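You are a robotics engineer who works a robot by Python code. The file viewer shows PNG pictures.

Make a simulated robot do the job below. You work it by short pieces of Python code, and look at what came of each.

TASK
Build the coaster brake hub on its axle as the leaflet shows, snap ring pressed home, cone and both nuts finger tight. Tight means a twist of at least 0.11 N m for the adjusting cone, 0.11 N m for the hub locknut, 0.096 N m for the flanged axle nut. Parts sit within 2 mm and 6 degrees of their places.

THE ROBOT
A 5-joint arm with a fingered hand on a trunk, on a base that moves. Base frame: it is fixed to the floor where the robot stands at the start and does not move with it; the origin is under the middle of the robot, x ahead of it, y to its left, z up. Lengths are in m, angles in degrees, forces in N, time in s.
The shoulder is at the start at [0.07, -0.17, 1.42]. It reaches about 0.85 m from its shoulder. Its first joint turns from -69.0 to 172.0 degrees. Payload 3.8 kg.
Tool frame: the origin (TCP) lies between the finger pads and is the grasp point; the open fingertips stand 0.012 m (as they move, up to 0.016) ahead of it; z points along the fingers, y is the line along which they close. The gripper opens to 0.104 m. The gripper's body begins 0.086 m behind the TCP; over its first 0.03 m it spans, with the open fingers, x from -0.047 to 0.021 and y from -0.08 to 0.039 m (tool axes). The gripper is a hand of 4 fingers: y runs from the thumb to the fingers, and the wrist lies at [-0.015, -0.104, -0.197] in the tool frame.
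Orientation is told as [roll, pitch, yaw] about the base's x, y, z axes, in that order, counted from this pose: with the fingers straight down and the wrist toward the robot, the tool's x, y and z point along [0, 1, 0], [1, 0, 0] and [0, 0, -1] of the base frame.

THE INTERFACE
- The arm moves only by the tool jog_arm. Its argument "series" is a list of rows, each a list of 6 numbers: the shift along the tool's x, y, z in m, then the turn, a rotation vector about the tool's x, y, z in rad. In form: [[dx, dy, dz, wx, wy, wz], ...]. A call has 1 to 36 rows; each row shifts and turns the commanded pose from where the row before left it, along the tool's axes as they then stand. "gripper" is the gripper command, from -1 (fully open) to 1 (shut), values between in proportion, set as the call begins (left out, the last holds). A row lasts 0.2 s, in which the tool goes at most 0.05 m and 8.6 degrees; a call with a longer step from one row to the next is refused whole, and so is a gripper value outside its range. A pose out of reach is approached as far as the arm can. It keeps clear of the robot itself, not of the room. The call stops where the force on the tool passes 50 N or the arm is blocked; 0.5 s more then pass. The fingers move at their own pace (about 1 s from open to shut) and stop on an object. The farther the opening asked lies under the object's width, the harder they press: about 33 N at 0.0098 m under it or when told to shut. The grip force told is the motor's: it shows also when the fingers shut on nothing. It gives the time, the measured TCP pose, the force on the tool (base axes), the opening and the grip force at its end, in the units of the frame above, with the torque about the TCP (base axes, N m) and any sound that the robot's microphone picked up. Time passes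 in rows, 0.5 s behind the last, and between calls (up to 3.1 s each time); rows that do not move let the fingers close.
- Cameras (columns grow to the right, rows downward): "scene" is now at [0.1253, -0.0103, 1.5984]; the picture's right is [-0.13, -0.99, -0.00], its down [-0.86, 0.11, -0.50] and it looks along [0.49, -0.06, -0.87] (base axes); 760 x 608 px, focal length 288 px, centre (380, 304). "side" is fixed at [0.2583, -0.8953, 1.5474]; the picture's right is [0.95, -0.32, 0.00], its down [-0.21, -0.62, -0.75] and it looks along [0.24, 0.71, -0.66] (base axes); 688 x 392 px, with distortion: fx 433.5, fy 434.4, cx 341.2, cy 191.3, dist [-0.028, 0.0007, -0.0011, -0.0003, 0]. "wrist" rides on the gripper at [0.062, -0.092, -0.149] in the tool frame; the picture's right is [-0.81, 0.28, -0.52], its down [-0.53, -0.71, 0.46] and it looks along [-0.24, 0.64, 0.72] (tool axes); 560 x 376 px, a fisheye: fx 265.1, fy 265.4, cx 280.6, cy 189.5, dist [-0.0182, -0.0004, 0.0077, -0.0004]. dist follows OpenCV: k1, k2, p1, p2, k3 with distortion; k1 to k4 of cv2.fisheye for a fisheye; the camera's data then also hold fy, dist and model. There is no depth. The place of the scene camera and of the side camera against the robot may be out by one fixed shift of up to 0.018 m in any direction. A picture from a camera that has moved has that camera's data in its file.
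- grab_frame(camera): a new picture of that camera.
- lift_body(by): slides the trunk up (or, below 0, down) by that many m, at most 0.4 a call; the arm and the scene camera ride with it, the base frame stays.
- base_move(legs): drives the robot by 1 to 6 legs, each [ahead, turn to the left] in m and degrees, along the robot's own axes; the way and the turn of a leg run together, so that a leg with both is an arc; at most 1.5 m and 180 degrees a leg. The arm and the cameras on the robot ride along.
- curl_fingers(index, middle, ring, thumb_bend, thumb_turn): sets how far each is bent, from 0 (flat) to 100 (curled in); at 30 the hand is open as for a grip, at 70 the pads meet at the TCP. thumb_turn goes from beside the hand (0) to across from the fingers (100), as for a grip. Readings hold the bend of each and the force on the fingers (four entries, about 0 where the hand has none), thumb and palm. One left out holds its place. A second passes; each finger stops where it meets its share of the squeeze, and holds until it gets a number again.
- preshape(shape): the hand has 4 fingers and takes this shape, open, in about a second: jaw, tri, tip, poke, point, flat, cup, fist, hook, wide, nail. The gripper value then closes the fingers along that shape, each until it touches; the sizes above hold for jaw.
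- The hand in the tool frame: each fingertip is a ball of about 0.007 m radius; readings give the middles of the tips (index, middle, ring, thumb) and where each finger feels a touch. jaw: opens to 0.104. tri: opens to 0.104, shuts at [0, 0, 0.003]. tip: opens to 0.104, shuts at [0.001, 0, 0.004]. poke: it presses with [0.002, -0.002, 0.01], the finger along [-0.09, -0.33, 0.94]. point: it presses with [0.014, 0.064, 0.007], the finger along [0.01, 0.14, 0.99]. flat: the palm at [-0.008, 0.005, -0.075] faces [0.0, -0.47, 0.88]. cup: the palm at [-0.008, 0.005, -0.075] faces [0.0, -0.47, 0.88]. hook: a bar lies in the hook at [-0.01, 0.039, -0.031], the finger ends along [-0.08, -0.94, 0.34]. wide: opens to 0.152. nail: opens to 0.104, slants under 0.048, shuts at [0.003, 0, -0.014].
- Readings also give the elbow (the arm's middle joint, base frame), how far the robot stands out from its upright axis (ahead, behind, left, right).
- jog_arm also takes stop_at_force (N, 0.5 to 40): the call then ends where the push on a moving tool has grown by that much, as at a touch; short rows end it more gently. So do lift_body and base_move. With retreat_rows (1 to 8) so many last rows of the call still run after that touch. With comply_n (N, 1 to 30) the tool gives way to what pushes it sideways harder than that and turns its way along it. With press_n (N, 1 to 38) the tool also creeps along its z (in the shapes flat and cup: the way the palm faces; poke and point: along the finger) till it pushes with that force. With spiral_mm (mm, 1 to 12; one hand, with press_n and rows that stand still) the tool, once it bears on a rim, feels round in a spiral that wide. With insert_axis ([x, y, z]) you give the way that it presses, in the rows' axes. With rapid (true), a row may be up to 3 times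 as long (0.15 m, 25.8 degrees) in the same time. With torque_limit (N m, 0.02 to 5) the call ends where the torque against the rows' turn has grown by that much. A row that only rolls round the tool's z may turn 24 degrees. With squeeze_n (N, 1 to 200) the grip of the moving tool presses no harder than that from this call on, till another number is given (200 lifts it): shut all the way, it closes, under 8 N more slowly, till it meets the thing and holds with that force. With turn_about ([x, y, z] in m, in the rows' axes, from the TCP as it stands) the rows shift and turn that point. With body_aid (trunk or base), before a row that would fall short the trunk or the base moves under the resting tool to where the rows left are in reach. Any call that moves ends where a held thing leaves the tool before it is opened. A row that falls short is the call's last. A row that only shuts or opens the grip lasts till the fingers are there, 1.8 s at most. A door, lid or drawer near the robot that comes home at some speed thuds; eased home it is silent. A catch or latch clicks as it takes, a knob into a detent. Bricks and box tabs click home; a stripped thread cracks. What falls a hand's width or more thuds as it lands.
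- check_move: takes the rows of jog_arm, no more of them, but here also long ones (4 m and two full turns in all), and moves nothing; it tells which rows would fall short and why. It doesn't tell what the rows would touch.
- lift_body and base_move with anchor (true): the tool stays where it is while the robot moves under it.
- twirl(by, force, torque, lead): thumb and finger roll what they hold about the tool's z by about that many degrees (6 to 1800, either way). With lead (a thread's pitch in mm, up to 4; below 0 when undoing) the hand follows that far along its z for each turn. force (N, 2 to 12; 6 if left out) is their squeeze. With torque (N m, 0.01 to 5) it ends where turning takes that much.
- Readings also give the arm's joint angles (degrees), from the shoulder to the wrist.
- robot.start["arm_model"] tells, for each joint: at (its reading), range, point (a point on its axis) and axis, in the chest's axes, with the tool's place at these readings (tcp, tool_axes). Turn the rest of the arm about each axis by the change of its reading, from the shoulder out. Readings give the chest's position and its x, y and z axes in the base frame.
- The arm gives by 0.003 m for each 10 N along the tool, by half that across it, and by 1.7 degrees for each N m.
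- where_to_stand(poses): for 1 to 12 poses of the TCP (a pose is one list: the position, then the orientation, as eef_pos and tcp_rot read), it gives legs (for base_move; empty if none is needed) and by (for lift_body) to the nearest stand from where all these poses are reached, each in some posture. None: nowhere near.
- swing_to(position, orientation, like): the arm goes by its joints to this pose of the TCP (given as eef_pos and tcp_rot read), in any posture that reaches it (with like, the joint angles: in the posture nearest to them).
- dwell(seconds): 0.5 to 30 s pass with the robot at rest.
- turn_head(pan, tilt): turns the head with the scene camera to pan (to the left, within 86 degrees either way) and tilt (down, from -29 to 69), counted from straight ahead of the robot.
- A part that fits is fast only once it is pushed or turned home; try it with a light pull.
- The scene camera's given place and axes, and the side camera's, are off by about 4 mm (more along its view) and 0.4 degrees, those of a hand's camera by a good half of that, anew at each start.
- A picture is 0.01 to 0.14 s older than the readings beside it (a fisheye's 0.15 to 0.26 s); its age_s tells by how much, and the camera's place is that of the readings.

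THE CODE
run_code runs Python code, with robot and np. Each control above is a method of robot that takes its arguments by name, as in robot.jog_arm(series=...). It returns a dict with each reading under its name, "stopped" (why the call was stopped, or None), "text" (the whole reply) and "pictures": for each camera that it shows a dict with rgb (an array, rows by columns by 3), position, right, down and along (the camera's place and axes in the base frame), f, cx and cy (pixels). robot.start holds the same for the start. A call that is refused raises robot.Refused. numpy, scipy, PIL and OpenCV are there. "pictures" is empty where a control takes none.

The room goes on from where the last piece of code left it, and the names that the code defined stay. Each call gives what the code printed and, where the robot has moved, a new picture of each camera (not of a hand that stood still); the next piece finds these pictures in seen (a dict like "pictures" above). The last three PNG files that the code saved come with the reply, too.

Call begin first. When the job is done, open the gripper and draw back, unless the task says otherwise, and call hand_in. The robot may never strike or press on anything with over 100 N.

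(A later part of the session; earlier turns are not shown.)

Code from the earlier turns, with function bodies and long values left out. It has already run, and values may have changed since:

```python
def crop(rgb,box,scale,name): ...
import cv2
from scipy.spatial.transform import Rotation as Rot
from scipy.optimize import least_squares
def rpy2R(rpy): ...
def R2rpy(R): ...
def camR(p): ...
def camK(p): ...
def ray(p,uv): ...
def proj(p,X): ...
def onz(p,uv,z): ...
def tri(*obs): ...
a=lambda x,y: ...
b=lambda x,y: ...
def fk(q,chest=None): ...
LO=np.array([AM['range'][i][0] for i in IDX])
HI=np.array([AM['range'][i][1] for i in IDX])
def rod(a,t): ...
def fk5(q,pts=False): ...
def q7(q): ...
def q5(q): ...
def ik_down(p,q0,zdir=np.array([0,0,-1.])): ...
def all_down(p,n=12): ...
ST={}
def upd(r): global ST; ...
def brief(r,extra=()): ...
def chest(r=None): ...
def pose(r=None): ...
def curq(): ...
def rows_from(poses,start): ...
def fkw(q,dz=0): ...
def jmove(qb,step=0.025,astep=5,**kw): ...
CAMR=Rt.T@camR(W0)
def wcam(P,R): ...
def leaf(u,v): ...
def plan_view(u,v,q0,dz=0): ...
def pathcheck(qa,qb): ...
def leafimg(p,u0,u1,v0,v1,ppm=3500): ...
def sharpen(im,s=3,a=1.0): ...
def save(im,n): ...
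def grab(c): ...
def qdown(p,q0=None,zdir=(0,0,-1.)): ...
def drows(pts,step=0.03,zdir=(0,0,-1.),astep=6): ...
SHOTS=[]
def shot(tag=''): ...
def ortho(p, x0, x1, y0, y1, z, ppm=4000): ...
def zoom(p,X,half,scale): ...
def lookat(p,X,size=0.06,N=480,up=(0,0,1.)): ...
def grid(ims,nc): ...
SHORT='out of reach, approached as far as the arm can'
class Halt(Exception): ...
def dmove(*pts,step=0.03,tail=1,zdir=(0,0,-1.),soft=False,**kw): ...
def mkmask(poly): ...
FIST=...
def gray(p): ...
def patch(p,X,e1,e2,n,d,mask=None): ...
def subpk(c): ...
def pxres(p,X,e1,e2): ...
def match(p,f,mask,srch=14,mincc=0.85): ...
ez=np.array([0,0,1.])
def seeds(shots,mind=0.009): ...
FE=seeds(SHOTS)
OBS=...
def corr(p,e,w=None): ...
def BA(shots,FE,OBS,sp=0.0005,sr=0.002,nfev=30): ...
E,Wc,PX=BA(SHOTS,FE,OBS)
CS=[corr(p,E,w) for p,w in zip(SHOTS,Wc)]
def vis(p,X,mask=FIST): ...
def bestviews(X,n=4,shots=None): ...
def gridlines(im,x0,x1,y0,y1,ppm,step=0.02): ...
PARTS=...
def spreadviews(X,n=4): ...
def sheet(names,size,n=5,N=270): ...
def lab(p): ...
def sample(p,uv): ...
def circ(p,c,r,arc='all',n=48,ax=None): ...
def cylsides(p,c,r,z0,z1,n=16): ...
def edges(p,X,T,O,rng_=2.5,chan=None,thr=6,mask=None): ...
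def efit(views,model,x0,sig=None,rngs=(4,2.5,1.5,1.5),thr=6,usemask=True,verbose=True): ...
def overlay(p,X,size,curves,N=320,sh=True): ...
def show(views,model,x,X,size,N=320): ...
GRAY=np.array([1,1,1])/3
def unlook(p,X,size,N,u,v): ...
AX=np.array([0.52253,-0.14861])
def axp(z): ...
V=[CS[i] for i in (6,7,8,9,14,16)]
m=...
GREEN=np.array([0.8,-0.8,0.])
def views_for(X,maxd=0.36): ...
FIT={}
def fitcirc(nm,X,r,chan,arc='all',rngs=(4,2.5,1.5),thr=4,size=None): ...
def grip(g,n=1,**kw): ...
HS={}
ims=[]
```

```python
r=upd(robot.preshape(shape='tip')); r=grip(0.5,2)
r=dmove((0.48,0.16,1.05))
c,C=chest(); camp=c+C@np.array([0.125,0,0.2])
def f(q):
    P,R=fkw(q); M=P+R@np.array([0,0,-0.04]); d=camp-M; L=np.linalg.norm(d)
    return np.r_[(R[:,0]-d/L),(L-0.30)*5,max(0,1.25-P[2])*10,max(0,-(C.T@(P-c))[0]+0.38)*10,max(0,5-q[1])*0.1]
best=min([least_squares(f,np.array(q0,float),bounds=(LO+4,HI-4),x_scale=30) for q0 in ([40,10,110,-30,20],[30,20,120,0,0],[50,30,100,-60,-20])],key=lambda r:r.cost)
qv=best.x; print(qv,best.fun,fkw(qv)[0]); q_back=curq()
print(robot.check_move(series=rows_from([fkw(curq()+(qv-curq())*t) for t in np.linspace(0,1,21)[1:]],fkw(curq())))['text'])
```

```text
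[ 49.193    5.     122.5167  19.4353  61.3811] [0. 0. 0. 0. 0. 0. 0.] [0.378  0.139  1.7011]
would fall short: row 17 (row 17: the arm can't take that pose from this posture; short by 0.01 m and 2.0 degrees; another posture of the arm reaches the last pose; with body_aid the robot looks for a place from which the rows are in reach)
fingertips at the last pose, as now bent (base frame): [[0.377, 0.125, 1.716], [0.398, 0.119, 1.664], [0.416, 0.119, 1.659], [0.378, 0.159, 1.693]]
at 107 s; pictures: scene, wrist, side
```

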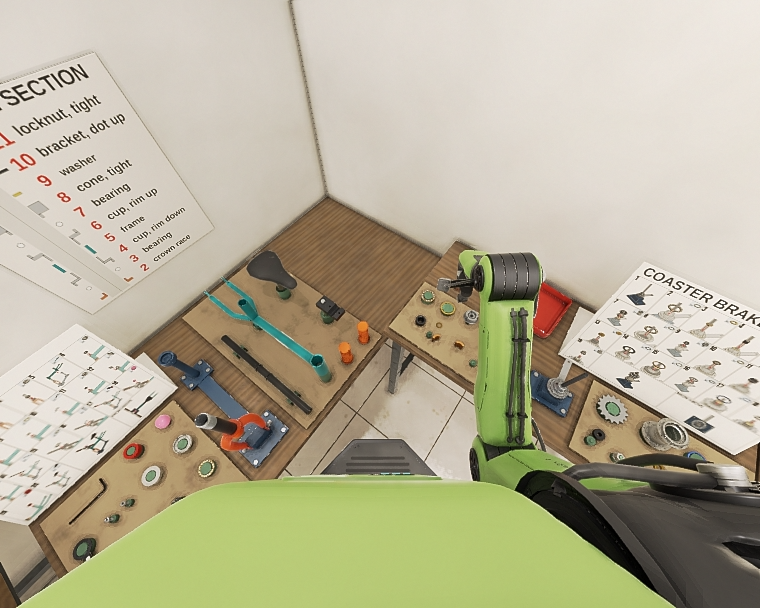

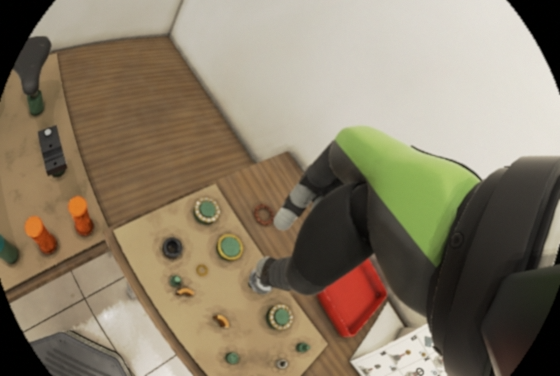

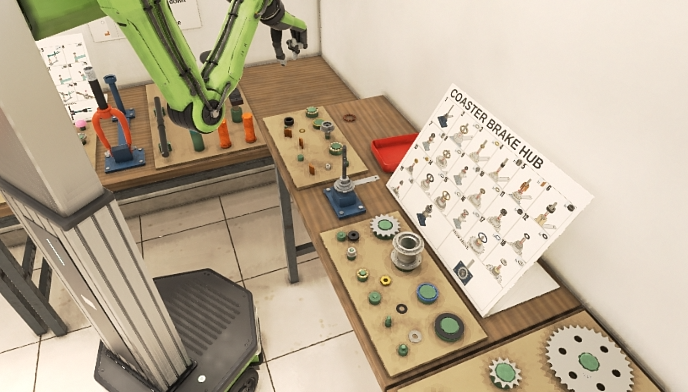

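```python
def swing(q):
    P,R=fkw(q); return upd(robot.swing_to(position=[float(v) for v in P],orientation=[float(v) for v in R2rpy(R)],like=[float(v) for v in q7(q)]))
r=swing(qv); brief(r,['joint angles'])
r=upd(robot.turn_head(pan=-28,tilt=-10))
def handview(p,axis='x',ppm=3200):
    P,R=pose(); 
    Y,Z=np.meshgrid(np.arange(-0.075,0.075,1/ppm),np.arange(-0.13,0.03,1/ppm))
    T=np.c_[np.zeros(Y.size),Y.ravel(),Z.ravel()] if axis=='x' else np.c_[Y.ravel(),np.zeros(Y.size),Z.ravel()]
    uv=proj(p,P+T@R.T).reshape(*Y.shape,2).astype(np.float32)
    im=cv2.remap(np.asarray(p['rgb']).astype(np.uint8),uv[...,0],uv[...,1],cv2.INTER_CUBIC)
    for z in np.arange(-0.12,0.021,0.02): cv2.putText(im,'-%d'%round(z*1000) if False else '%d'%round(z*1000),(2,int((z+0.13)*ppm)+4),0,0.4,(255,0,255),1)
    for y in np.arange(-0.06,0.061,0.02):
        for z in np.arange(-0.12,0.021,0.02): cv2.circle(im,(int((y+0.075)*ppm),int((z+0.13)*ppm)),1,(255,0,255),-1)
    for t in ST['fingertips']: cv2.circle(im,(int((t[1 if axis=='x' else 0]+0.075)*ppm),int((t[2]+0.13)*ppm)),int(0.007*ppm),(255,0,0),1)
    return im
ims=[]
for sh,g in(('tip',0.5),('tri',0.2),('nail',0.6)):
    upd(robot.preshape(shape=sh)); grip(g,3); ims.append(handview(grab('scene')))
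save(grid(ims,3),'a.png')
q2=qv.copy(); q2[3]+=0; 
def f(q):
    P,R=fkw(q); M=P+R@np.array([0,0,-0.04]); d=camp-M; L=np.linalg.norm(d)
    return np.r_[(R@np.array([0,-0.5,0.866])-d/L),(L-0.28)*5,max(0,5-q[1])*0.1]
r2=least_squares(f,qv,bounds=(LO+4,HI-4),x_scale=30); print(r2.x,r2.fun)
```

```text
time:110.8 | stopped:None | eef_pos:[0.3793, 0.1382, 1.7014] | tcp_rot:[-166.2, -33.8, -90.1] | ft_force:[0.9, 0.6, -0.6] | ft_torque:[0.0, 0.01, 0.0] | opening:0.0271 | grip_force:0.0 | joint angles:[49.3, 5.1, 0.0, 122.7, 0.0, 18.9, 61.6]
[ 59.3098   5.     107.8603  53.5398 139.6068] [-0.  0. -0. -0.  0.]
at 122 s; pictures: scene, wrist, side, a.png
```

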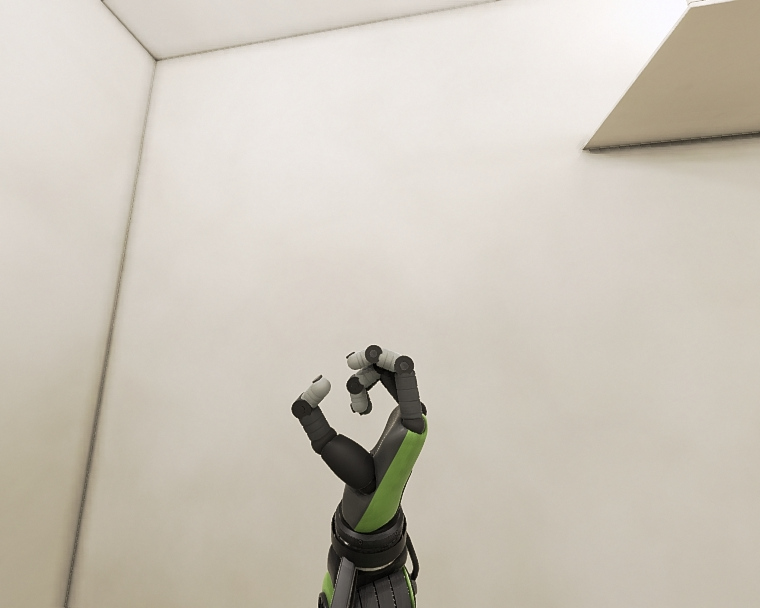

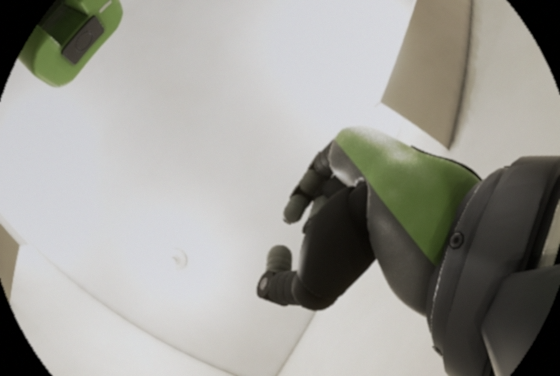

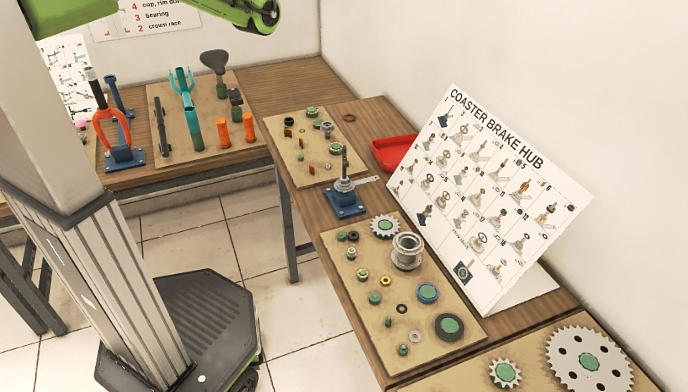

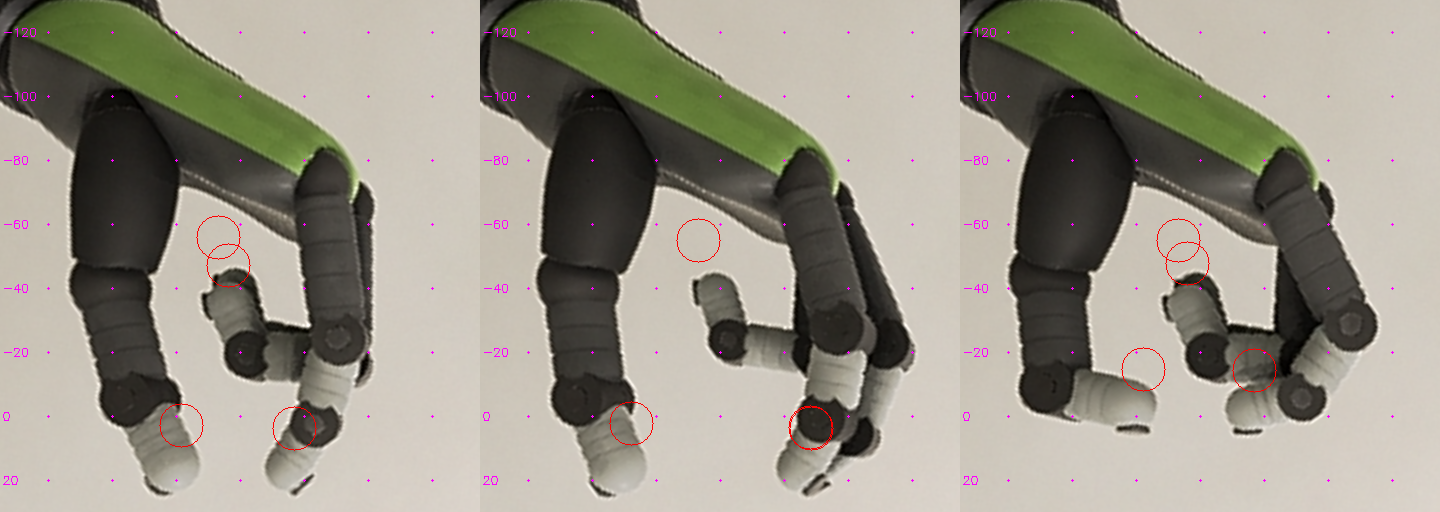

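```python
upd(robot.preshape(shape='tip')); grip(0.1,2)
r=swing(q_back); brief(r,['joint angles'])
r=upd(robot.turn_head(pan=-20,tilt=60))
# tool->camera with the mount correction
TC_R=CAMR@Rot.from_rotvec(E[3:]).as_matrix()
TC_P=np.mean([p['R'].T@(p['position']-p['P']) for p in SHOTS],0)+CAMR@E[:3]
print(TC_P, np.mean([Rot.from_matrix(CAMR.T@p['R'].T@camR(p)).as_rotvec(degrees=True) for p in SHOTS],0))
TC_R=CAMR@Rot.from_rotvec(np.mean([Rot.from_matrix(CAMR.T@p['R'].T@camR(p)).as_rotvec() for p in SHOTS],0)).as_matrix()@Rot.from_rotvec(E[3:]).as_matrix()
def toolcam(p):
    d=dict(p); d.update(position=TC_P,right=TC_R[:,0],down=TC_R[:,1],along=TC_R[:,2]); return d
def tipview(p,tips,sc=6,box=(215,160,335,300),rad=0.007):
    tc=toolcam(p); x0,y0,x1,y1=box
    im=cv2.resize(np.asarray(p['rgb']).astype(np.uint8)[y0:y1,x0:x1],None,fx=sc,fy=sc,interpolation=cv2.INTER_CUBIC)
    for t in tips:
        t=np.array(t); u,v=proj(tc,t); rr=265*rad/np.linalg.norm(t-TC_P)
        cv2.circle(im,(int((u-x0+.5)*sc),int((v-y0+.5)*sc)),int(rr*sc),(255,0,255),1,cv2.LINE_AA)
    return im
ims=[]
for g in (0.1,0.5):
    grip(g,3); T=np.mean([robot.dwell(seconds=0.5)['fingertips'] for _ in range(1)],0); print(T[[0,3]],ST['opening'])
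    ims.append(tipview(grab('wrist'),T[[0,3]]))
save(grid(ims,2),'a.png')
```

```text
time:128.2 | stopped:None | eef_pos:[0.4779, 0.1616, 1.0483] | tcp_rot:[0.1, -0.2, 33.0] | ft_force:[0.2, -0.2, -1.3] | ft_torque:[-0.04, -0.01, 0.01] | opening:0.047 | grip_force:0.1 | joint angles:[6.3, 4.6, 0.0, 126.4, 0.0, -95.9, 7.8]
[ 0.0602 -0.0924 -0.1487] [ 0.0532  0.0235 -0.0252]
[[ 0.0006  0.0304  0.004 ]
 [-0.0003 -0.0315  0.0034]] 0.047
[[-0.0001  0.0204  0.0037]
 [-0.0001 -0.0202  0.003 ]] 0.0276
at 134 s; pictures: scene, wrist, side, a.png
```

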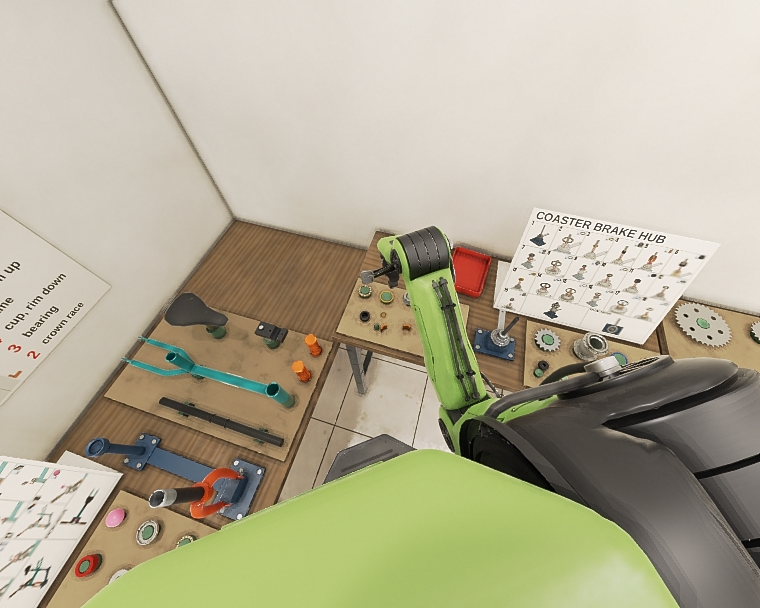

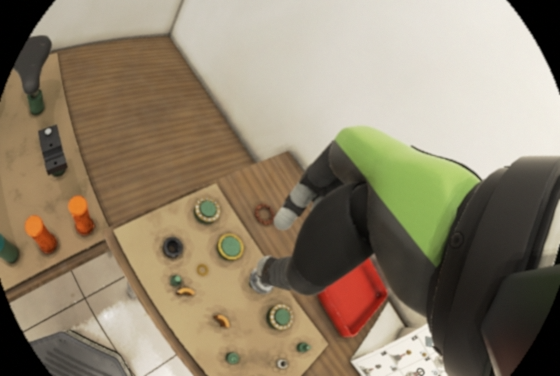

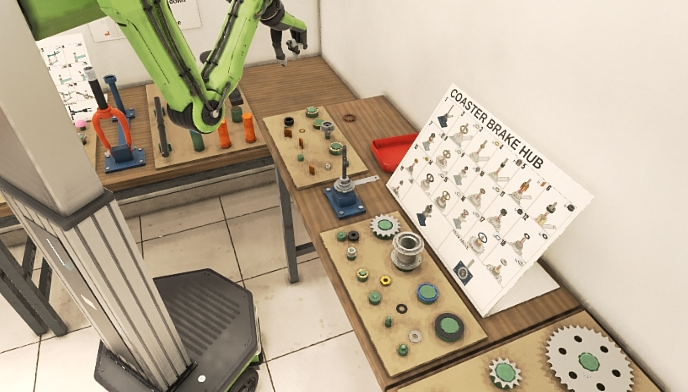

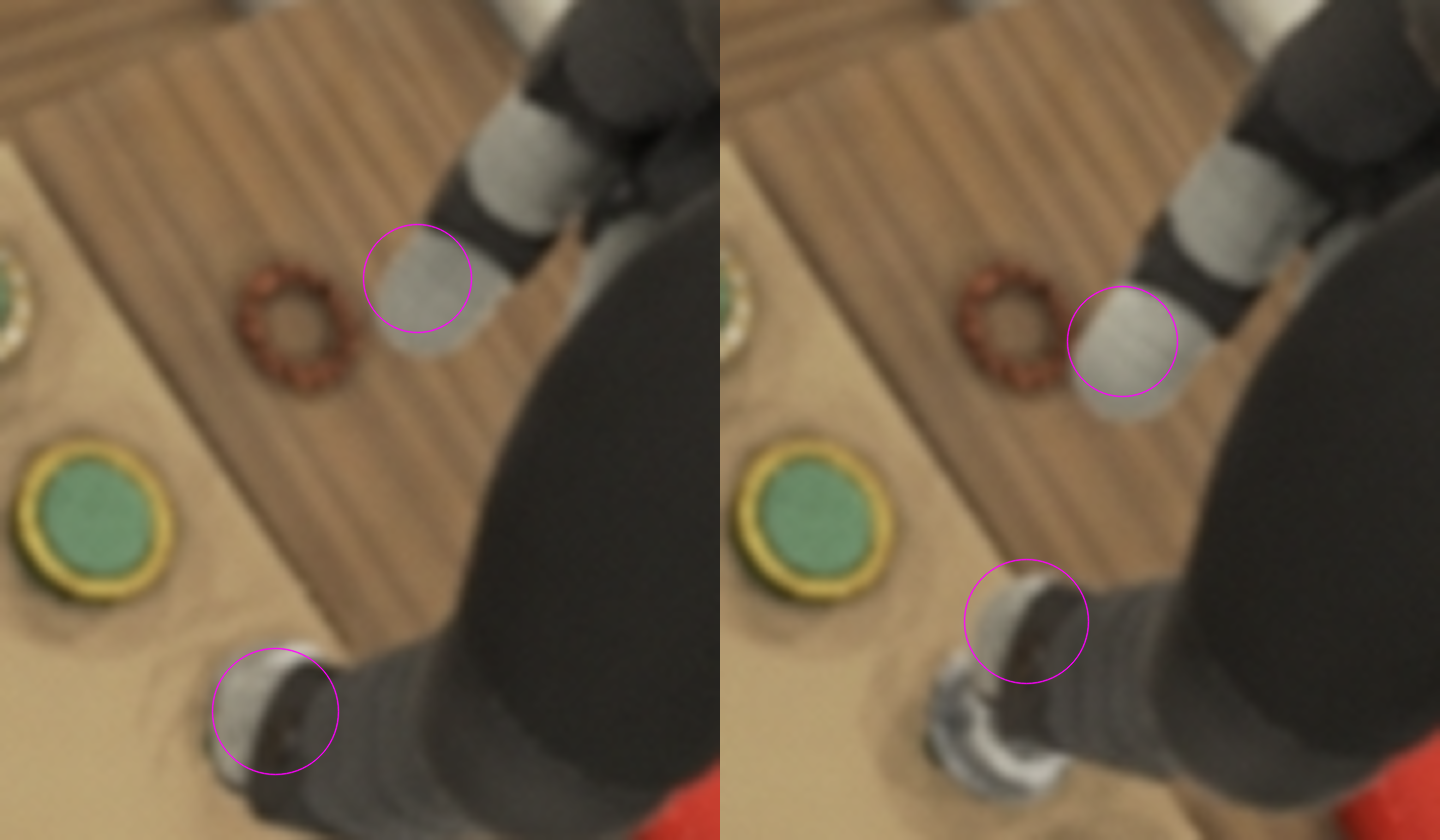

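```python
MOVR=dict(brgA=.026,spacer=.026,driver=.03,brgB=.026,spring=.014,clutch=.024,brass=.016,shoe1=.02,shoe2=.02,shoe3=.02,sprocket=.042,shell=.055,snap=.026,cap=.034,cone=.02,flnut=.016,brgS=.018,locknut=.018,lockw=.017,axw=.019)
def owner(X):
    for k,rr in MOVR.items():
        if np.hypot(*(X[:2]-np.array(PARTS[k][:2])))<rr+0.004 and X[2]<0.9 and X[0]<0.64: return k
    if np.hypot(*(X[:2]-AX))<0.03: return 'axle'
    return None
def buildmap(CS,FE,OBS,PX):
    M=[]
    for j,X in PX.items():
        o=[(i,uv) for i,jj,uv in OBS if jj==j]; f=FE[j]
        if not np.all(np.abs(X-f['X'])<0.05): continue
        er=np.array([np.linalg.norm(proj(CS[i],X)-uv) for i,uv in o])
        good=[k for k in range(len(o)) if er[k]<0.45]
        if len(good)<3 or len(good)<0.6*len(o): continue
        D=np.array([(CS[o[k][0]]['position']-X)/np.linalg.norm(CS[o[k][0]]['position']-X) for k in good])
        if np.min(D@D.T)>np.cos(np.radians(12)): continue
        Ts=[]
        for k in good:
            p=CS[o[k][0]]; T,ok=patch(p,X,f['e1'],f['e2'],31,0.0006,p.get('mask',FIST))
            if ok.all(): Ts.append((p['position'],T,pxres(p,X,f['e1'],f['e2'])))
        if Ts: M.append(dict(X=X,e1=f['e1'],e2=f['e2'],d=0.0006,Ts=Ts,own=owner(X)))
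    return M
MAP=buildmap(CS,FE,OBS,PX); print(len(MAP), sum(m['own'] is None for m in MAP))
GONE={'axle'}
HMASK=mkmask([(200,340),(225,215),(262,165),(290,150),(330,118),(365,118),(470,168),(560,150),(560,376),(215,376)])
def localize(p,mask=HMASK,verbose=True,sp=0.0008,sr=0.0025,focus=None):
    c=corr(p,E); c['mask']=mask; w=np.zeros(6)
    for srch in (9,4):
        cur=corr(c,np.zeros(6),w); XS=[];UV=[]
        for m in MAP:
            if m['own'] in GONE: continue
            v=cur['position']-m['X']; L=np.linalg.norm(v)
            if L>0.5: continue
            pos,T,res=max(m['Ts'],key=lambda t:(t[0]-m['X'])@v/np.linalg.norm(t[0]-m['X'])/L+0.03*t[2])
            uv=match(cur,dict(m,T=T),mask,srch,0.85)
            if uv is not None: XS.append(m['X']);UV.append(uv)
        if len(XS)<3: break
        XS=np.array(XS);UV=np.array(UV)
        def f(w):
            o=((proj(corr(c,np.zeros(6),w),XS)-UV)/0.25).ravel(); return np.r_[np.sign(o)*np.sqrt(2*np.log1p(o*o/2)),w/([sp]*3+[sr]*3)]
        r=least_squares(f,w,x_scale=1e-3); w=r.x
    out=corr(c,np.zeros(6),w); out['n']=len(XS)
    if verbose:
        if len(XS)>=3:
            Cv=np.linalg.inv(r.jac.T@r.jac); d=camR(out)@TC_R.T@(-TC_P); Jt=np.c_[np.eye(3),-np.array([[0,-d[2],d[1]],[d[2],0,-d[0]],[-d[1],d[0],0]])]
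            print(f' loc n={len(XS)} med={np.median(np.abs(r.fun[:-6]))*0.25:.2f} w={np.round(w*1000,1)} sdTCP={np.round(np.sqrt(np.diag(Jt@Cv@Jt.T))*1000,2)}')
        else: print(' loc failed')
    return out
def vtool(c):
    R=camR(c)@TC_R.T; return c['position']-R@TC_P,R
def look(tag='',wait=0.5,**kw):
    if wait: upd(robot.dwell(seconds=wait))
    p=dict(grab('wrist')); p['P'],p['R']=pose(); p['tag']=tag; p['st']={k:v for k,v in ST.items() if k not in('pictures','text')}
    c=localize(p,**kw); c['raw']=p; LOOKS.append(c); return c
LOOKS=[]
r=dmove((0.51,0.075,0.90),(0.51,0.075,0.835)); c=look(); print(ST['eef_pos'],vtool(c)[0])
r=dmove((0.51,0.075,0.812),step=0.002,stop_at_force=2.0,soft=True); print(r['text'])
c=look(); print(ST['eef_pos'],vtool(c)[0],ST['ft_force'],ST['finger forces'])
save(tipview(c,np.array(ST['fingertips'])[[0,3]]),'a.png')
```

```text
284 223
 loc n=14 med=0.18 w=[-0.  -0.2 -0.5 -3.4  1.5 -0.7] sdTCP=[0.15 0.11 0.36]
[0.5106, 0.0751, 0.8354] [0.5105 0.0751 0.8356]
STOPPED stopped in row 9: the force on the tool changed by as much as was asked; the commanded pose now lies on the row's line, as far along as the tool got None
time: 138.6
eef_pos: [0.5116, 0.0752, 0.8215]
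tcp_rot: [0.0, 0.1, 23.1]
ft_force: [-0.8, 1.0, -0.1]
ft_torque: [-0.04, -0.01, -0.01]
opening: 0.0282
grip_force: 0.0
shape: tip
bend: [60.0, 93.0, 95.0, 59.0, 100.0]
finger forces: [0.5, 0.1, 0.1, 0.0, 0.0, 0.1]
fingertips: [[-0.0001, 0.0204, 0.0037], [-0.0096, -0.004, -0.0476], [-0.0253, -0.0083, -0.0553], [-0.0001, -0.0202, 0.003]]
touch: [[0.003, 0.0209, 0.0124], -, -, -]
joint angles: [-7.1, 13.3, 0.0, 91.2, 0.0, -49.1, 22.6]
elbow: [0.2024, -0.1538, 1.0783]
joints allow a turn about the tool's z of: [0.0, 0.0]
trunk travel left (down, up): [-0.861, 0.079]
robot x, y, heading: [-0.0015, 0.0032, 40.2]
stands out: [0.489, 0.272, 0.309, 0.321]
chest position: [-0.0005, 0.0003, 1.4086]
chest axes: [[0.7686, 0.6398, 0.0001], [-0.6398, 0.7686, 0.0001], [0.0, -0.0002, 1.0]]
head pan, tilt: [-19.9, 60.1]
stopped in row 9: the force on the tool changed by as much as was asked; the commanded pose now lies on the row's line, as far along as the tool got
 loc n=14 med=0.15 w=[ 0.4  0.3 -0.7 -0.5  0.5  0. ] sdTCP=[0.13 0.1  0.33]
[0.5121, 0.0766, 0.8221] [0.5106 0.0764 0.8215] [-0.7, -0.2, 2.1] [1.8, 0.0, 0.0, 0.0, 0.1, 0.1]
at 139 s; pictures: scene, wrist, side, a.png
```

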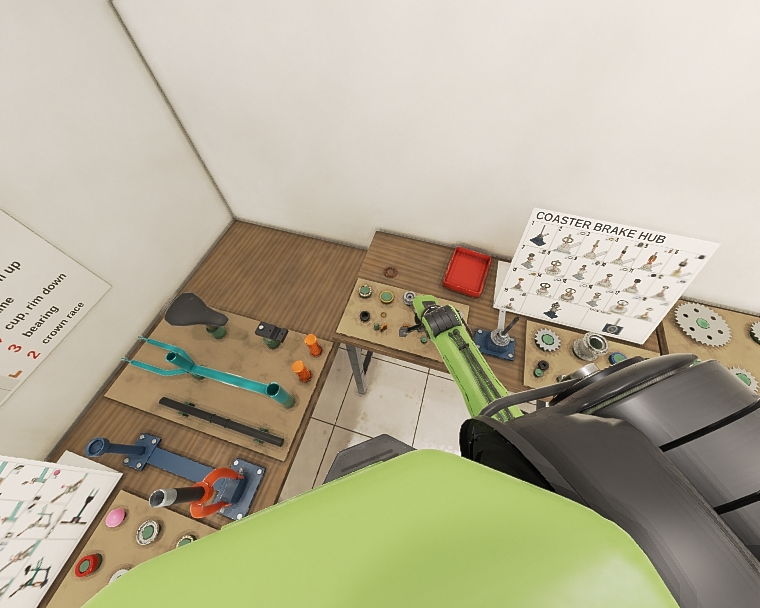

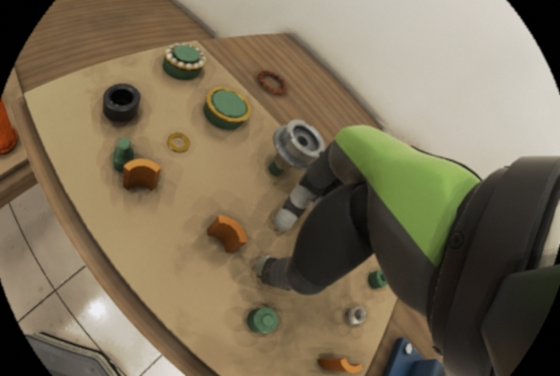

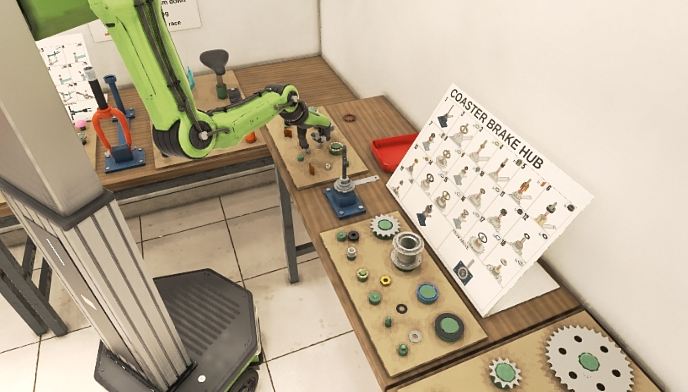

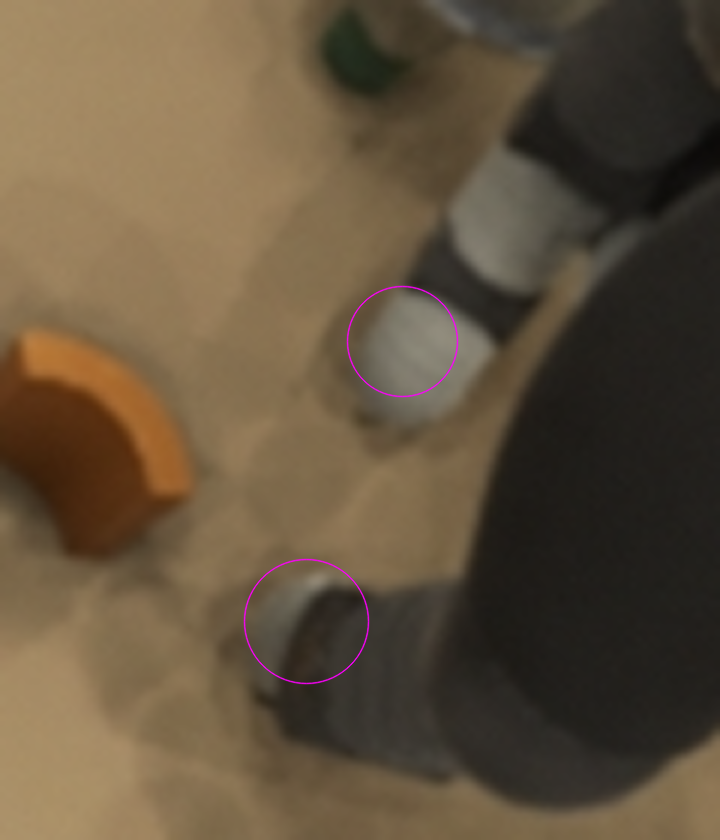

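```python
r=dmove((0.51,0.075,0.92))
G=dict(pc=np.zeros(3),u=np.array([0,0,-1.]))     # held point and its up axis, tool frame
def setG(pc=(0,0,0),tilt=0,u=None):
    G['pc']=np.array(pc,float); G['u']=np.array([np.sin(np.radians(tilt)),0,-np.cos(np.radians(tilt))]) if u is None else np.array(u,float)/np.linalg.norm(u)
def ikG(p,q0,up=ez,cC=None,pc=None,u=None):
    c,C=cC or chest(); pl=C.T@(np.array(p,float)-c); ul=C.T@up; pc=G['pc'] if pc is None else pc; u=G['u'] if u is None else u
    def f(q):
        P,R=fk5(q); return np.r_[P+R@pc-pl,0.2*(R@u-ul)]
    r=least_squares(f,np.clip(q0,LO+1e-3,HI-1e-3),bounds=(LO,HI),x_scale=50,max_nfev=100,xtol=1e-10,ftol=1e-10,gtol=1e-12)
    return r.x,np.linalg.norm(r.fun)
def gpos(PR=None):
    P,R=PR or pose(); return P+R@G['pc'],R@G['u']
def grows(deltas,step=0.03,up0=None,up1=None,astep=6):
    """rows for successive displacements of the held point; its axis goes from up0 (actual) to up1"""
    a,um=gpos(); up0=ez if up0 is None else np.array(up0,float); up1=ez if up1 is None else np.array(up1,float)
    q,e=ikG(a,curq(),up0); assert e<1e-3,('start',e)
    start=fkw(q); poses=[]; z0=up0
    for d in deltas:
        b=a+np.array(d,float); qb,e=ikG(b,q,up1); assert e<1e-3,('unreachable',b,e,qb)
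        A=np.degrees(Rot.from_matrix(fkw(q)[1].T@fkw(qb)[1]).magnitude())
        n=max(1,int(np.ceil(max(np.linalg.norm(b-a)/step-1e-6,A/astep*1.2))))
        for t in np.linspace(0,1,n+1)[1:]:
            z=z0*(1-t)+up1*t; q,e=ikG(a+(b-a)*t,q,z/np.linalg.norm(z)); assert e<1e-3; poses.append(fkw(q))
        a=b; z0=up1
    return rows_from(poses,start)
def run(rows,soft=False,**kw):
    for i in range(0,len(rows),36):
        r=upd(robot.jog_arm(series=rows[i:i+36],**kw))
        if r['stopped'] or SHORT in r:
            print('STOPPED',str(r['stopped'])[:90],r.get(SHORT))
            if not soft: brief(r); raise Halt()
            break
    if r.get('sound') or 'sound' in r['text']: print('SOUND',[l for l in r['text'].split('\n') if 'sound' in l or 'heard' in l])
    return r
def rel(*deltas,step=0.03,tail=1,up0=None,up1=None,**kw): return run(grows(deltas,step,up0,up1)+[[0]*6]*tail,**kw)
def goto(*pts,step=0.03,level=True,**kw):
    a,um=gpos(); ds=[]
    for b in pts: ds.append(np.array(b,float)-a); a=np.array(b,float)
    return rel(*ds,step=step,up0=um if level else None,**kw)
def turnto(h,ahead=0):
    c,C=chest(); cur=np.degrees(np.arctan2(C[1,0],C[0,0])); return upd(robot.base_move(legs=[[ahead,float(h-cur)]]))
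def cCat(x,y,h,z): return np.array([x,y,z]),Rot.from_euler('z',h,degrees=True).as_matrix()
YEL=np.array([0.5,0.5,-1.])
ims=[]
for k in('brgA','brgB'):
    pg=FIT[k+'_peg']; V=views_for(pg[:3],0.32)
    m=lambda p,x:[(circ(p,x[:3],x[3],'all'),-YEL)]
    x=efit(V,m,[pg[0],pg[1],0.823,0.021],rngs=(2.5,1.5,1.5),thr=3); FIT[k]=x; ims+=show(V[:3],m,x,x[:3],0.06,220)
save(grid(ims,6),'a.png')
for tilt in (0,25,30):
    setG((0,0,0.004),tilt)
    for nm,p in(('brgB',(0.567,0.048,0.823)),('ax hi',axp(0.98)),('ax lo',axp(0.862))):
        for h in(10,20):
            cC=cCat(0,0,h,1.409); q,e=ikG(p,np.array([5,10,95,-60,20.]),cC=cC); R=cC[1]@fk5(q)[1]
            print(tilt,nm,h,np.round(q),round(e,4),'y az',round(np.degrees(np.arctan2(R[1,1],R[0,1]))))
setG()
```

```text
fit [558.85 257.83 822.07  21.9 ] sd [0.19 0.15 0.37 0.06] n 57/96 med 0.15px
  fit [568.62  48.39 823.38  21.94] sd [0.18 0.08 0.24 0.07] n 96/192 med 0.25px
0 brgB 10 [ 17.  -9.  64. -45. -15.] 0.0 y az 24
0 brgB 20 [ 11.  -1.  73. -47.  -1.] 0.0 y az 21
0 ax hi 10 [  3.  12. 114. -82.  20.] 0.0 y az -7
0 ax hi 20 [ -4.  25. 119. -86.  45.] 0.0 y az -17
0 ax lo 10 [ -0.  10.  94. -58.  16.] 0.0 y az -3
0 ax lo 20 [ -8.  21.  98. -59.  36.] 0.0 y az -7
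25 brgB 10 [ 11.  -7.  67. -35.  27.] 0.0 y az -10
25 brgB 20 [  6.   1.  75. -37.  40.] 0.0 y az -11
25 ax hi 10 [ -5.  16. 117. -71.  61.] 0.0 y az -35
25 ax hi 20 [-15.  31. 121. -71.  84.] 0.0 y az -38
25 ax lo 10 [ -6.  12.  95. -46.  56.] 0.0 y az -31
25 ax lo 20 [-15.  24.  98. -44.  73.] 0.0 y az -29
30 brgB 10 [  9.  -7.  67. -31.  34.] 0.0 y az -15
30 brgB 20 [  4.   2.  75. -33.  46.] 0.0 y az -15
30 ax hi 10 [ -7.  16. 117. -66.  67.] 0.0 y az -38
30 ax hi 20 [-18.  33. 121. -64.  90.] 0.0 y az -38
30 ax lo 10 [ -8.  13.  94. -41.  61.] 0.0 y az -34
30 ax lo 20 [-16.  25.  97. -38.  77.] 0.0 y az -31
at 140 s; pictures: scene, wrist, side, a.png
```

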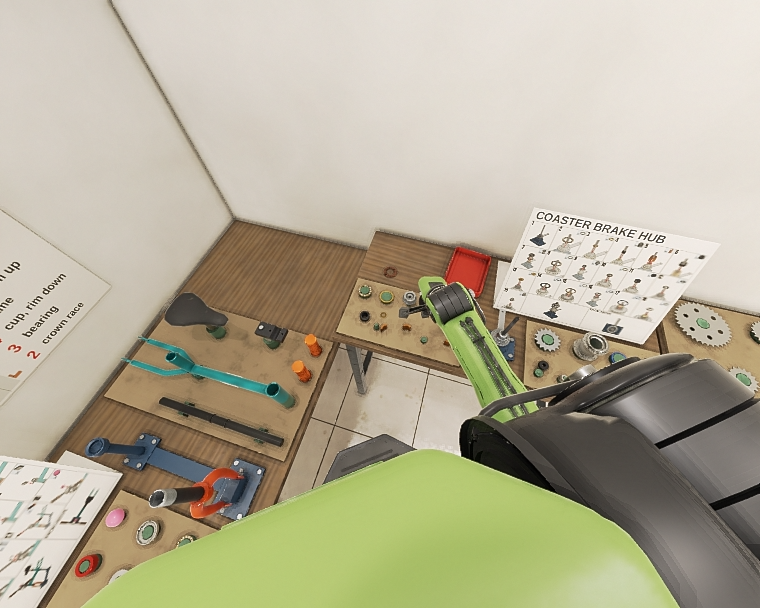

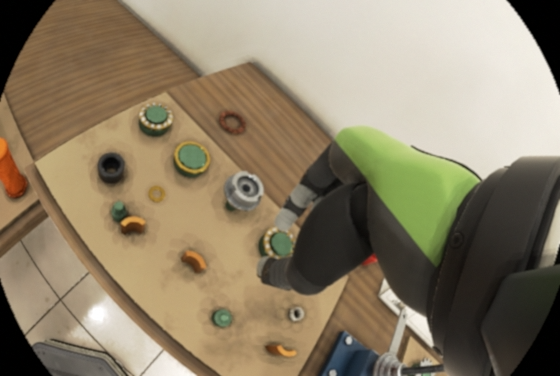

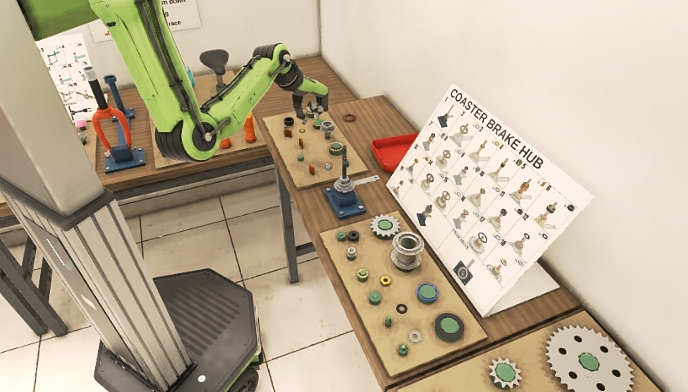

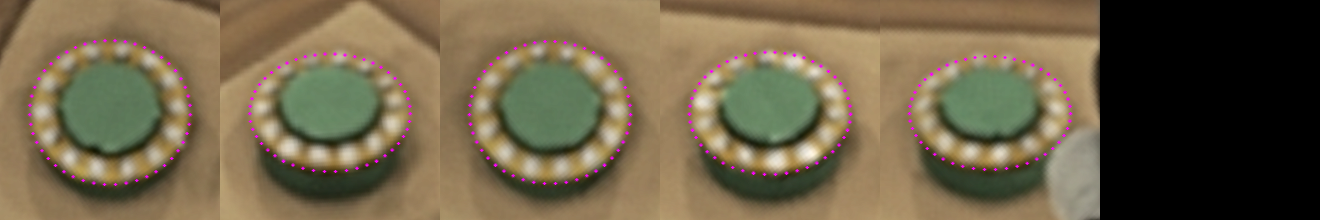

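```python
r=dmove((0.50,0.09,1.03)); r=turnto(12); brief(r,['robot x, y, heading'])
grip(0.0,2)
setG((0,0,0.004),27)
r=goto(axp(1.02)); brief(r,['joint angles']); c=look('ax')
r=goto(axp(0.98)); c=look('ax'); print(gpos(vtool(c)))
r=goto(axp(0.93),step=0.01,stop_at_force=2.5); c=look('ax'); print(gpos(vtool(c)))
r=goto(axp(0.895),step=0.01,stop_at_force=2.5); c=look('ax'); print(gpos(vtool(c))); brief(ST,['finger forces','touch'])
save(grid([c['rgb'] for c in LOOKS[-4:]],2),'a.png')
```

```text
time:143.6 | stopped:None | eef_pos:[0.4898, -0.1509, 1.0305] | tcp_rot:[0.0, -0.1, -11.1] | ft_force:[0.7, -0.9, -0.7] | ft_torque:[0.0, -0.03, -0.04] | opening:0.0276 | grip_force:0.1 | robot x, y, heading:[0.0037, -0.001, 12.2]
time:147.4 | stopped:None | eef_pos:[0.5208, -0.151, 1.0247] | tcp_rot:[27.1, 0.1, -39.0] | ft_force:[-0.1, -0.9, -0.2] | ft_torque:[-0.02, -0.02, 0.01] | opening:0.0519 | grip_force:0.1 | joint angles:[-5.3, 20.3, 0.0, 124.5, 0.0, -78.0, 69.8]
 loc n=34 med=0.09 w=[ 1.3  0.2 -1.6  1.  -1.5 -0.7] sdTCP=[0.29 0.3  0.26]
 loc n=46 med=0.08 w=[ 1.1 -0.5 -0.4  0.6 -2.1 -0.9] sdTCP=[0.22 0.24 0.22]
(array([ 0.5228, -0.1493,  0.9784]), array([-0.0024, -0.0019,  1.    ]))
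 loc n=58 med=0.06 w=[ 0.3 -1.   1.   0.1 -3.  -2.6] sdTCP=[0.15 0.18 0.2 ]
(array([ 0.525 , -0.151 ,  0.9297]), array([-0.0023,  0.0036,  1.    ]))
 loc n=74 med=0.08 w=[ 0.5 -1.2  0.3 -2.3 -1.6 -0. ] sdTCP=[0.11 0.14 0.19]
(array([ 0.5235, -0.1516,  0.8971]), array([-0.0047, -0.0005,  1.    ]))
time:155.0 | stopped:None | eef_pos:[0.5216, -0.1509, 0.9007] | tcp_rot:[27.0, 0.0, -33.2] | ft_force:[0.7, -0.4, 0.5] | ft_torque:[0.0, -0.01, 0.03] | opening:0.0519 | grip_force:0.1 | finger forces:[0.0, 0.0, 0.0, 0.0, 0.0, 0.0] | touch:None
at 155 s; pictures: scene, wrist, side, a.png
```

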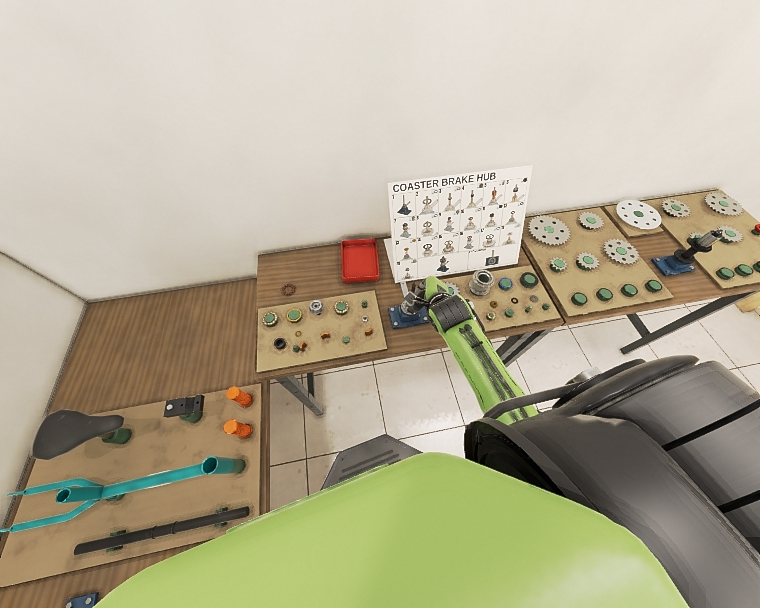

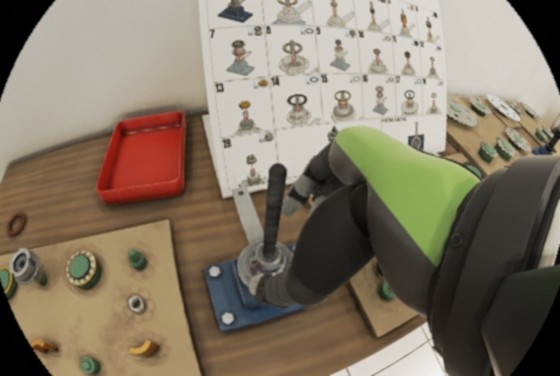

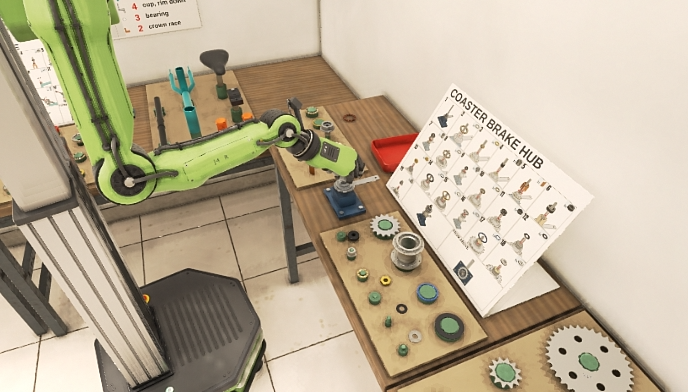

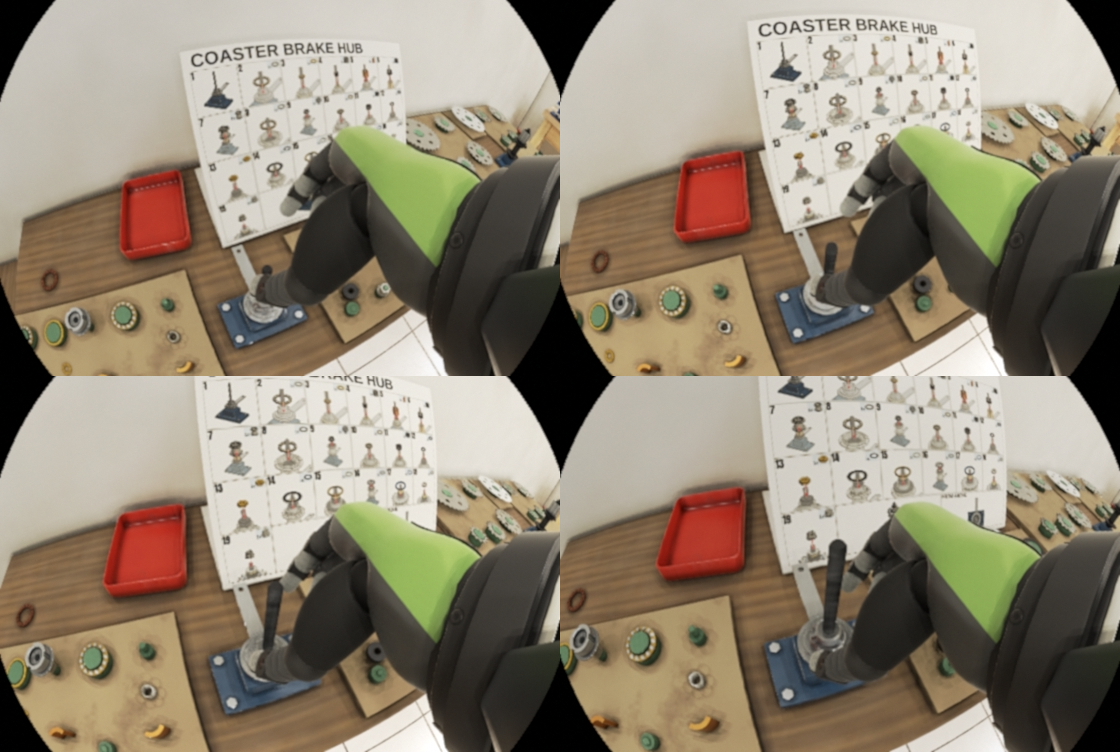

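```python
def servo(target,tol=0.0003,n=5,gain=1.0,level=False,c=None,zt=None,**kw):
    target=np.array(target,float)
    for i in range(n+1):
        c=c if (i==0 and c is not None) else look(verbose=False)
        p,up=gpos(vtool(c)); e=target-p
        print(f'  servo {i}: err mm',np.round(e*1000,2),'tilt deg',np.round(np.degrees(up[:2]),2),'n',c['n'],'F',ST['ft_force'])
        if (np.abs(e[:2]).max()<tol and abs(e[2])<(zt or 2*tol)) or i==n: break
        rel(e*gain,up0=up if level else None,**kw)
    return c
c=servo(axp(0.895),0.0002,4,level=True)
r=rel((0,0,-0.025),step=0.005,stop_at_force=2.5); c=servo(axp(0.870),0.0002,3); brief(ST,['finger forces','touch'])
r=rel((0,0,0.06),step=0.01); c=servo(axp(0.93),0.0002,3)
```

```text
servo 0: err mm [-0.99  3.04 -2.2 ] tilt deg [-0.27 -0.02] n 74 F [-0.5, -0.7, 0.2]
  servo 1: err mm [-0.4  -0.17 -0.37] tilt deg [-0.16 -0.11] n 73 F [0.2, 0.0, 0.1]
  servo 2: err mm [ 0.23 -0.05  0.39] tilt deg [0.27 0.05] n 73 F [0.0, 0.1, 1.2]
  servo 3: err mm [ 0.19 -0.15  0.34] tilt deg [0.26 0.04] n 73 F [-1.1, 0.4, 0.4]
  servo 0: err mm [ 1.45  0.18 -0.09] tilt deg [-0.03 -0.16] n 80 F [-0.3, -0.1, -0.4]
  servo 1: err mm [-0.78 -0.26 -0.26] tilt deg [-0.06 -0.14] n 76 F [0.0, -0.1, -0.2]
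  servo 2: err mm [ 0.29 -0.07  0.3 ] tilt deg [-0.08 -0.13] n 77 F [0.8, -0.2, -0.3]
  servo 3: err mm [ 0.17 -0.07  0.25] tilt deg [-0.08 -0.15] n 77 F [0.9, 0.4, -0.3]
time:164.0 | stopped:None | eef_pos:[0.521, -0.1475, 0.8728] | tcp_rot:[27.1, 0.1, -32.2] | ft_force:[0.9, 0.4, -0.3] | ft_torque:[0.02, 0.01, -0.02] | opening:0.0519 | grip_force:0.0 | finger forces:[0.0, 0.1, 0.0, 0.0, 0.0, 0.0] | touch:None
  servo 0: err mm [-0.08  0.68  0.33] tilt deg [-0.36  0.06] n 60 F [-0.5, 0.0, -0.9]
  servo 1: err mm [-0.06 -0.39 -0.32] tilt deg [-0.25  0.07] n 60 F [-0.3, 0.6, 0.3]
  servo 2: err mm [0.09 0.93 0.21] tilt deg [-0.33  0.06] n 60 F [0.2, -0.3, -0.8]
  servo 3: err mm [-0.06 -0.46  0.29] tilt deg [-0.29 -0.03] n 60 F [0.5, 0.1, -0.1]
at 170 s; pictures: scene, wrist, side
```

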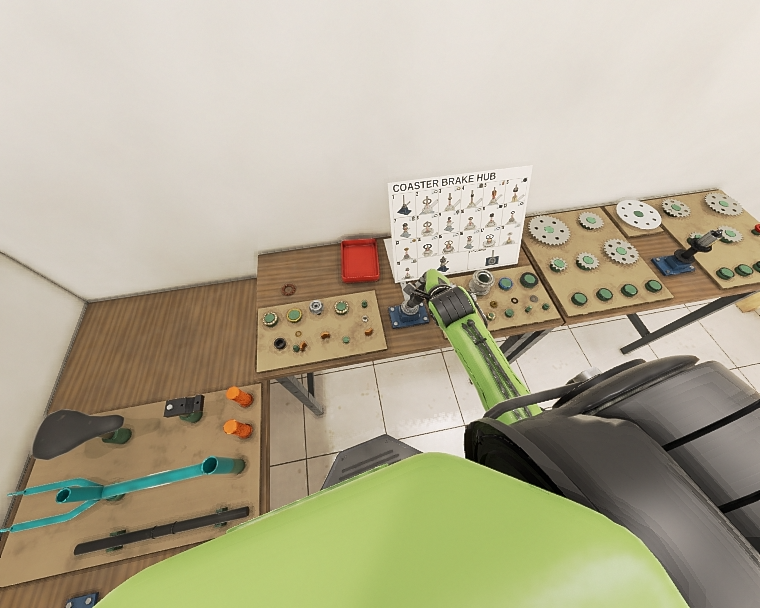

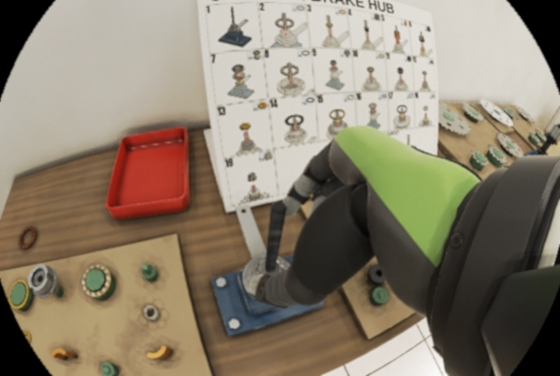

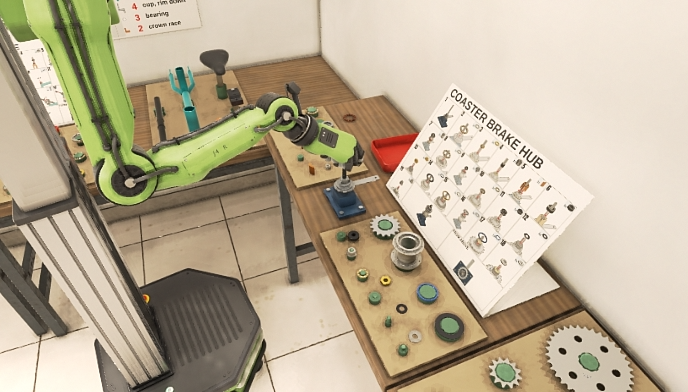

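```python
def servo(target,tol=0.0003,n=5,gain=None,level=False,c=None,zt=None,quiet=False,**kw):
    target=np.array(target,float)
    for i in range(n+1):
        c=c if (i==0 and c is not None) else look(verbose=False)
        p,up=gpos(vtool(c)); e=target-p
        done=(np.hypot(*e[:2])<tol and abs(e[2])<(zt or 2*tol)) or i==n
        if done or not quiet: print(f'  servo {i}: err mm',np.round(e*1000,2),'tilt deg',np.round(np.degrees(up[:2]),2),'n',c['n'],'F',ST['ft_force'])
        if done: break
        d=np.sign(e)*np.maximum(np.abs(e)*0.6,np.abs(e)-0.0005) if gain is None else e*gain
        rel(d,up0=up if (level and np.hypot(*up[:2])>0.006) else None,**kw)
    return c
r=rel((0,0,0.08)); r=turnto(22)
setG((-0.001,0,0.0035),27)
B=np.array([0.5680,0.0483,0.823])
r=goto(B+[0,0,0.17],B+[0,0,0.03]); c=servo(B+[0,0,0.03],0.0006,3,level=True)
r=rel((0,0,-0.03),step=0.005,stop_at_force=2.5); c=servo(B,0.0005,3); brief(ST,['finger forces','touch','fingertips'])
save(tipview(c,np.array(ST['fingertips'])[[0,3]]),'a.png')
```

```text
servo 0: err mm [-0.23  1.81 -2.84] tilt deg [ 0.08 -0.06] n 6 F [0.1, 0.6, -0.1]
  servo 1: err mm [-0.06  0.09  0.11] tilt deg [-0.04  0.08] n 6 F [0.0, 0.7, 0.4]
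  servo 0: err mm [-0.49 -0.27  1.26] tilt deg [0.09 0.05] n 5 F [0.2, -0.2, 0.4]
  servo 1: err mm [-0.35 -0.3   1.2 ] tilt deg [0.08 0.06] n 5 F [-0.9, 0.0, 0.1]
  servo 2: err mm [-0.48 -0.13 -0.07] tilt deg [ 0.06 -0.01] n 4 F [0.3, 0.5, -0.5]
time:180.5 | stopped:None | eef_pos:[0.5673, 0.0496, 0.8252] | tcp_rot:[26.9, 0.2, -12.5] | ft_force:[0.3, 0.5, -0.5] | ft_torque:[-0.04, 0.0, 0.02] | opening:0.0519 | grip_force:0.0 | finger forces:[0.0, 0.0, 0.0, 0.0, 0.0, 0.0] | touch:None | fingertips:[[-0.0001, 0.0331, 0.0044], [-0.0096, -0.004, -0.0476], [-0.0253, -0.0083, -0.0553], [-0.0001, -0.0349, 0.003]]
at 181 s; pictures: scene, wrist, side, a.png
```

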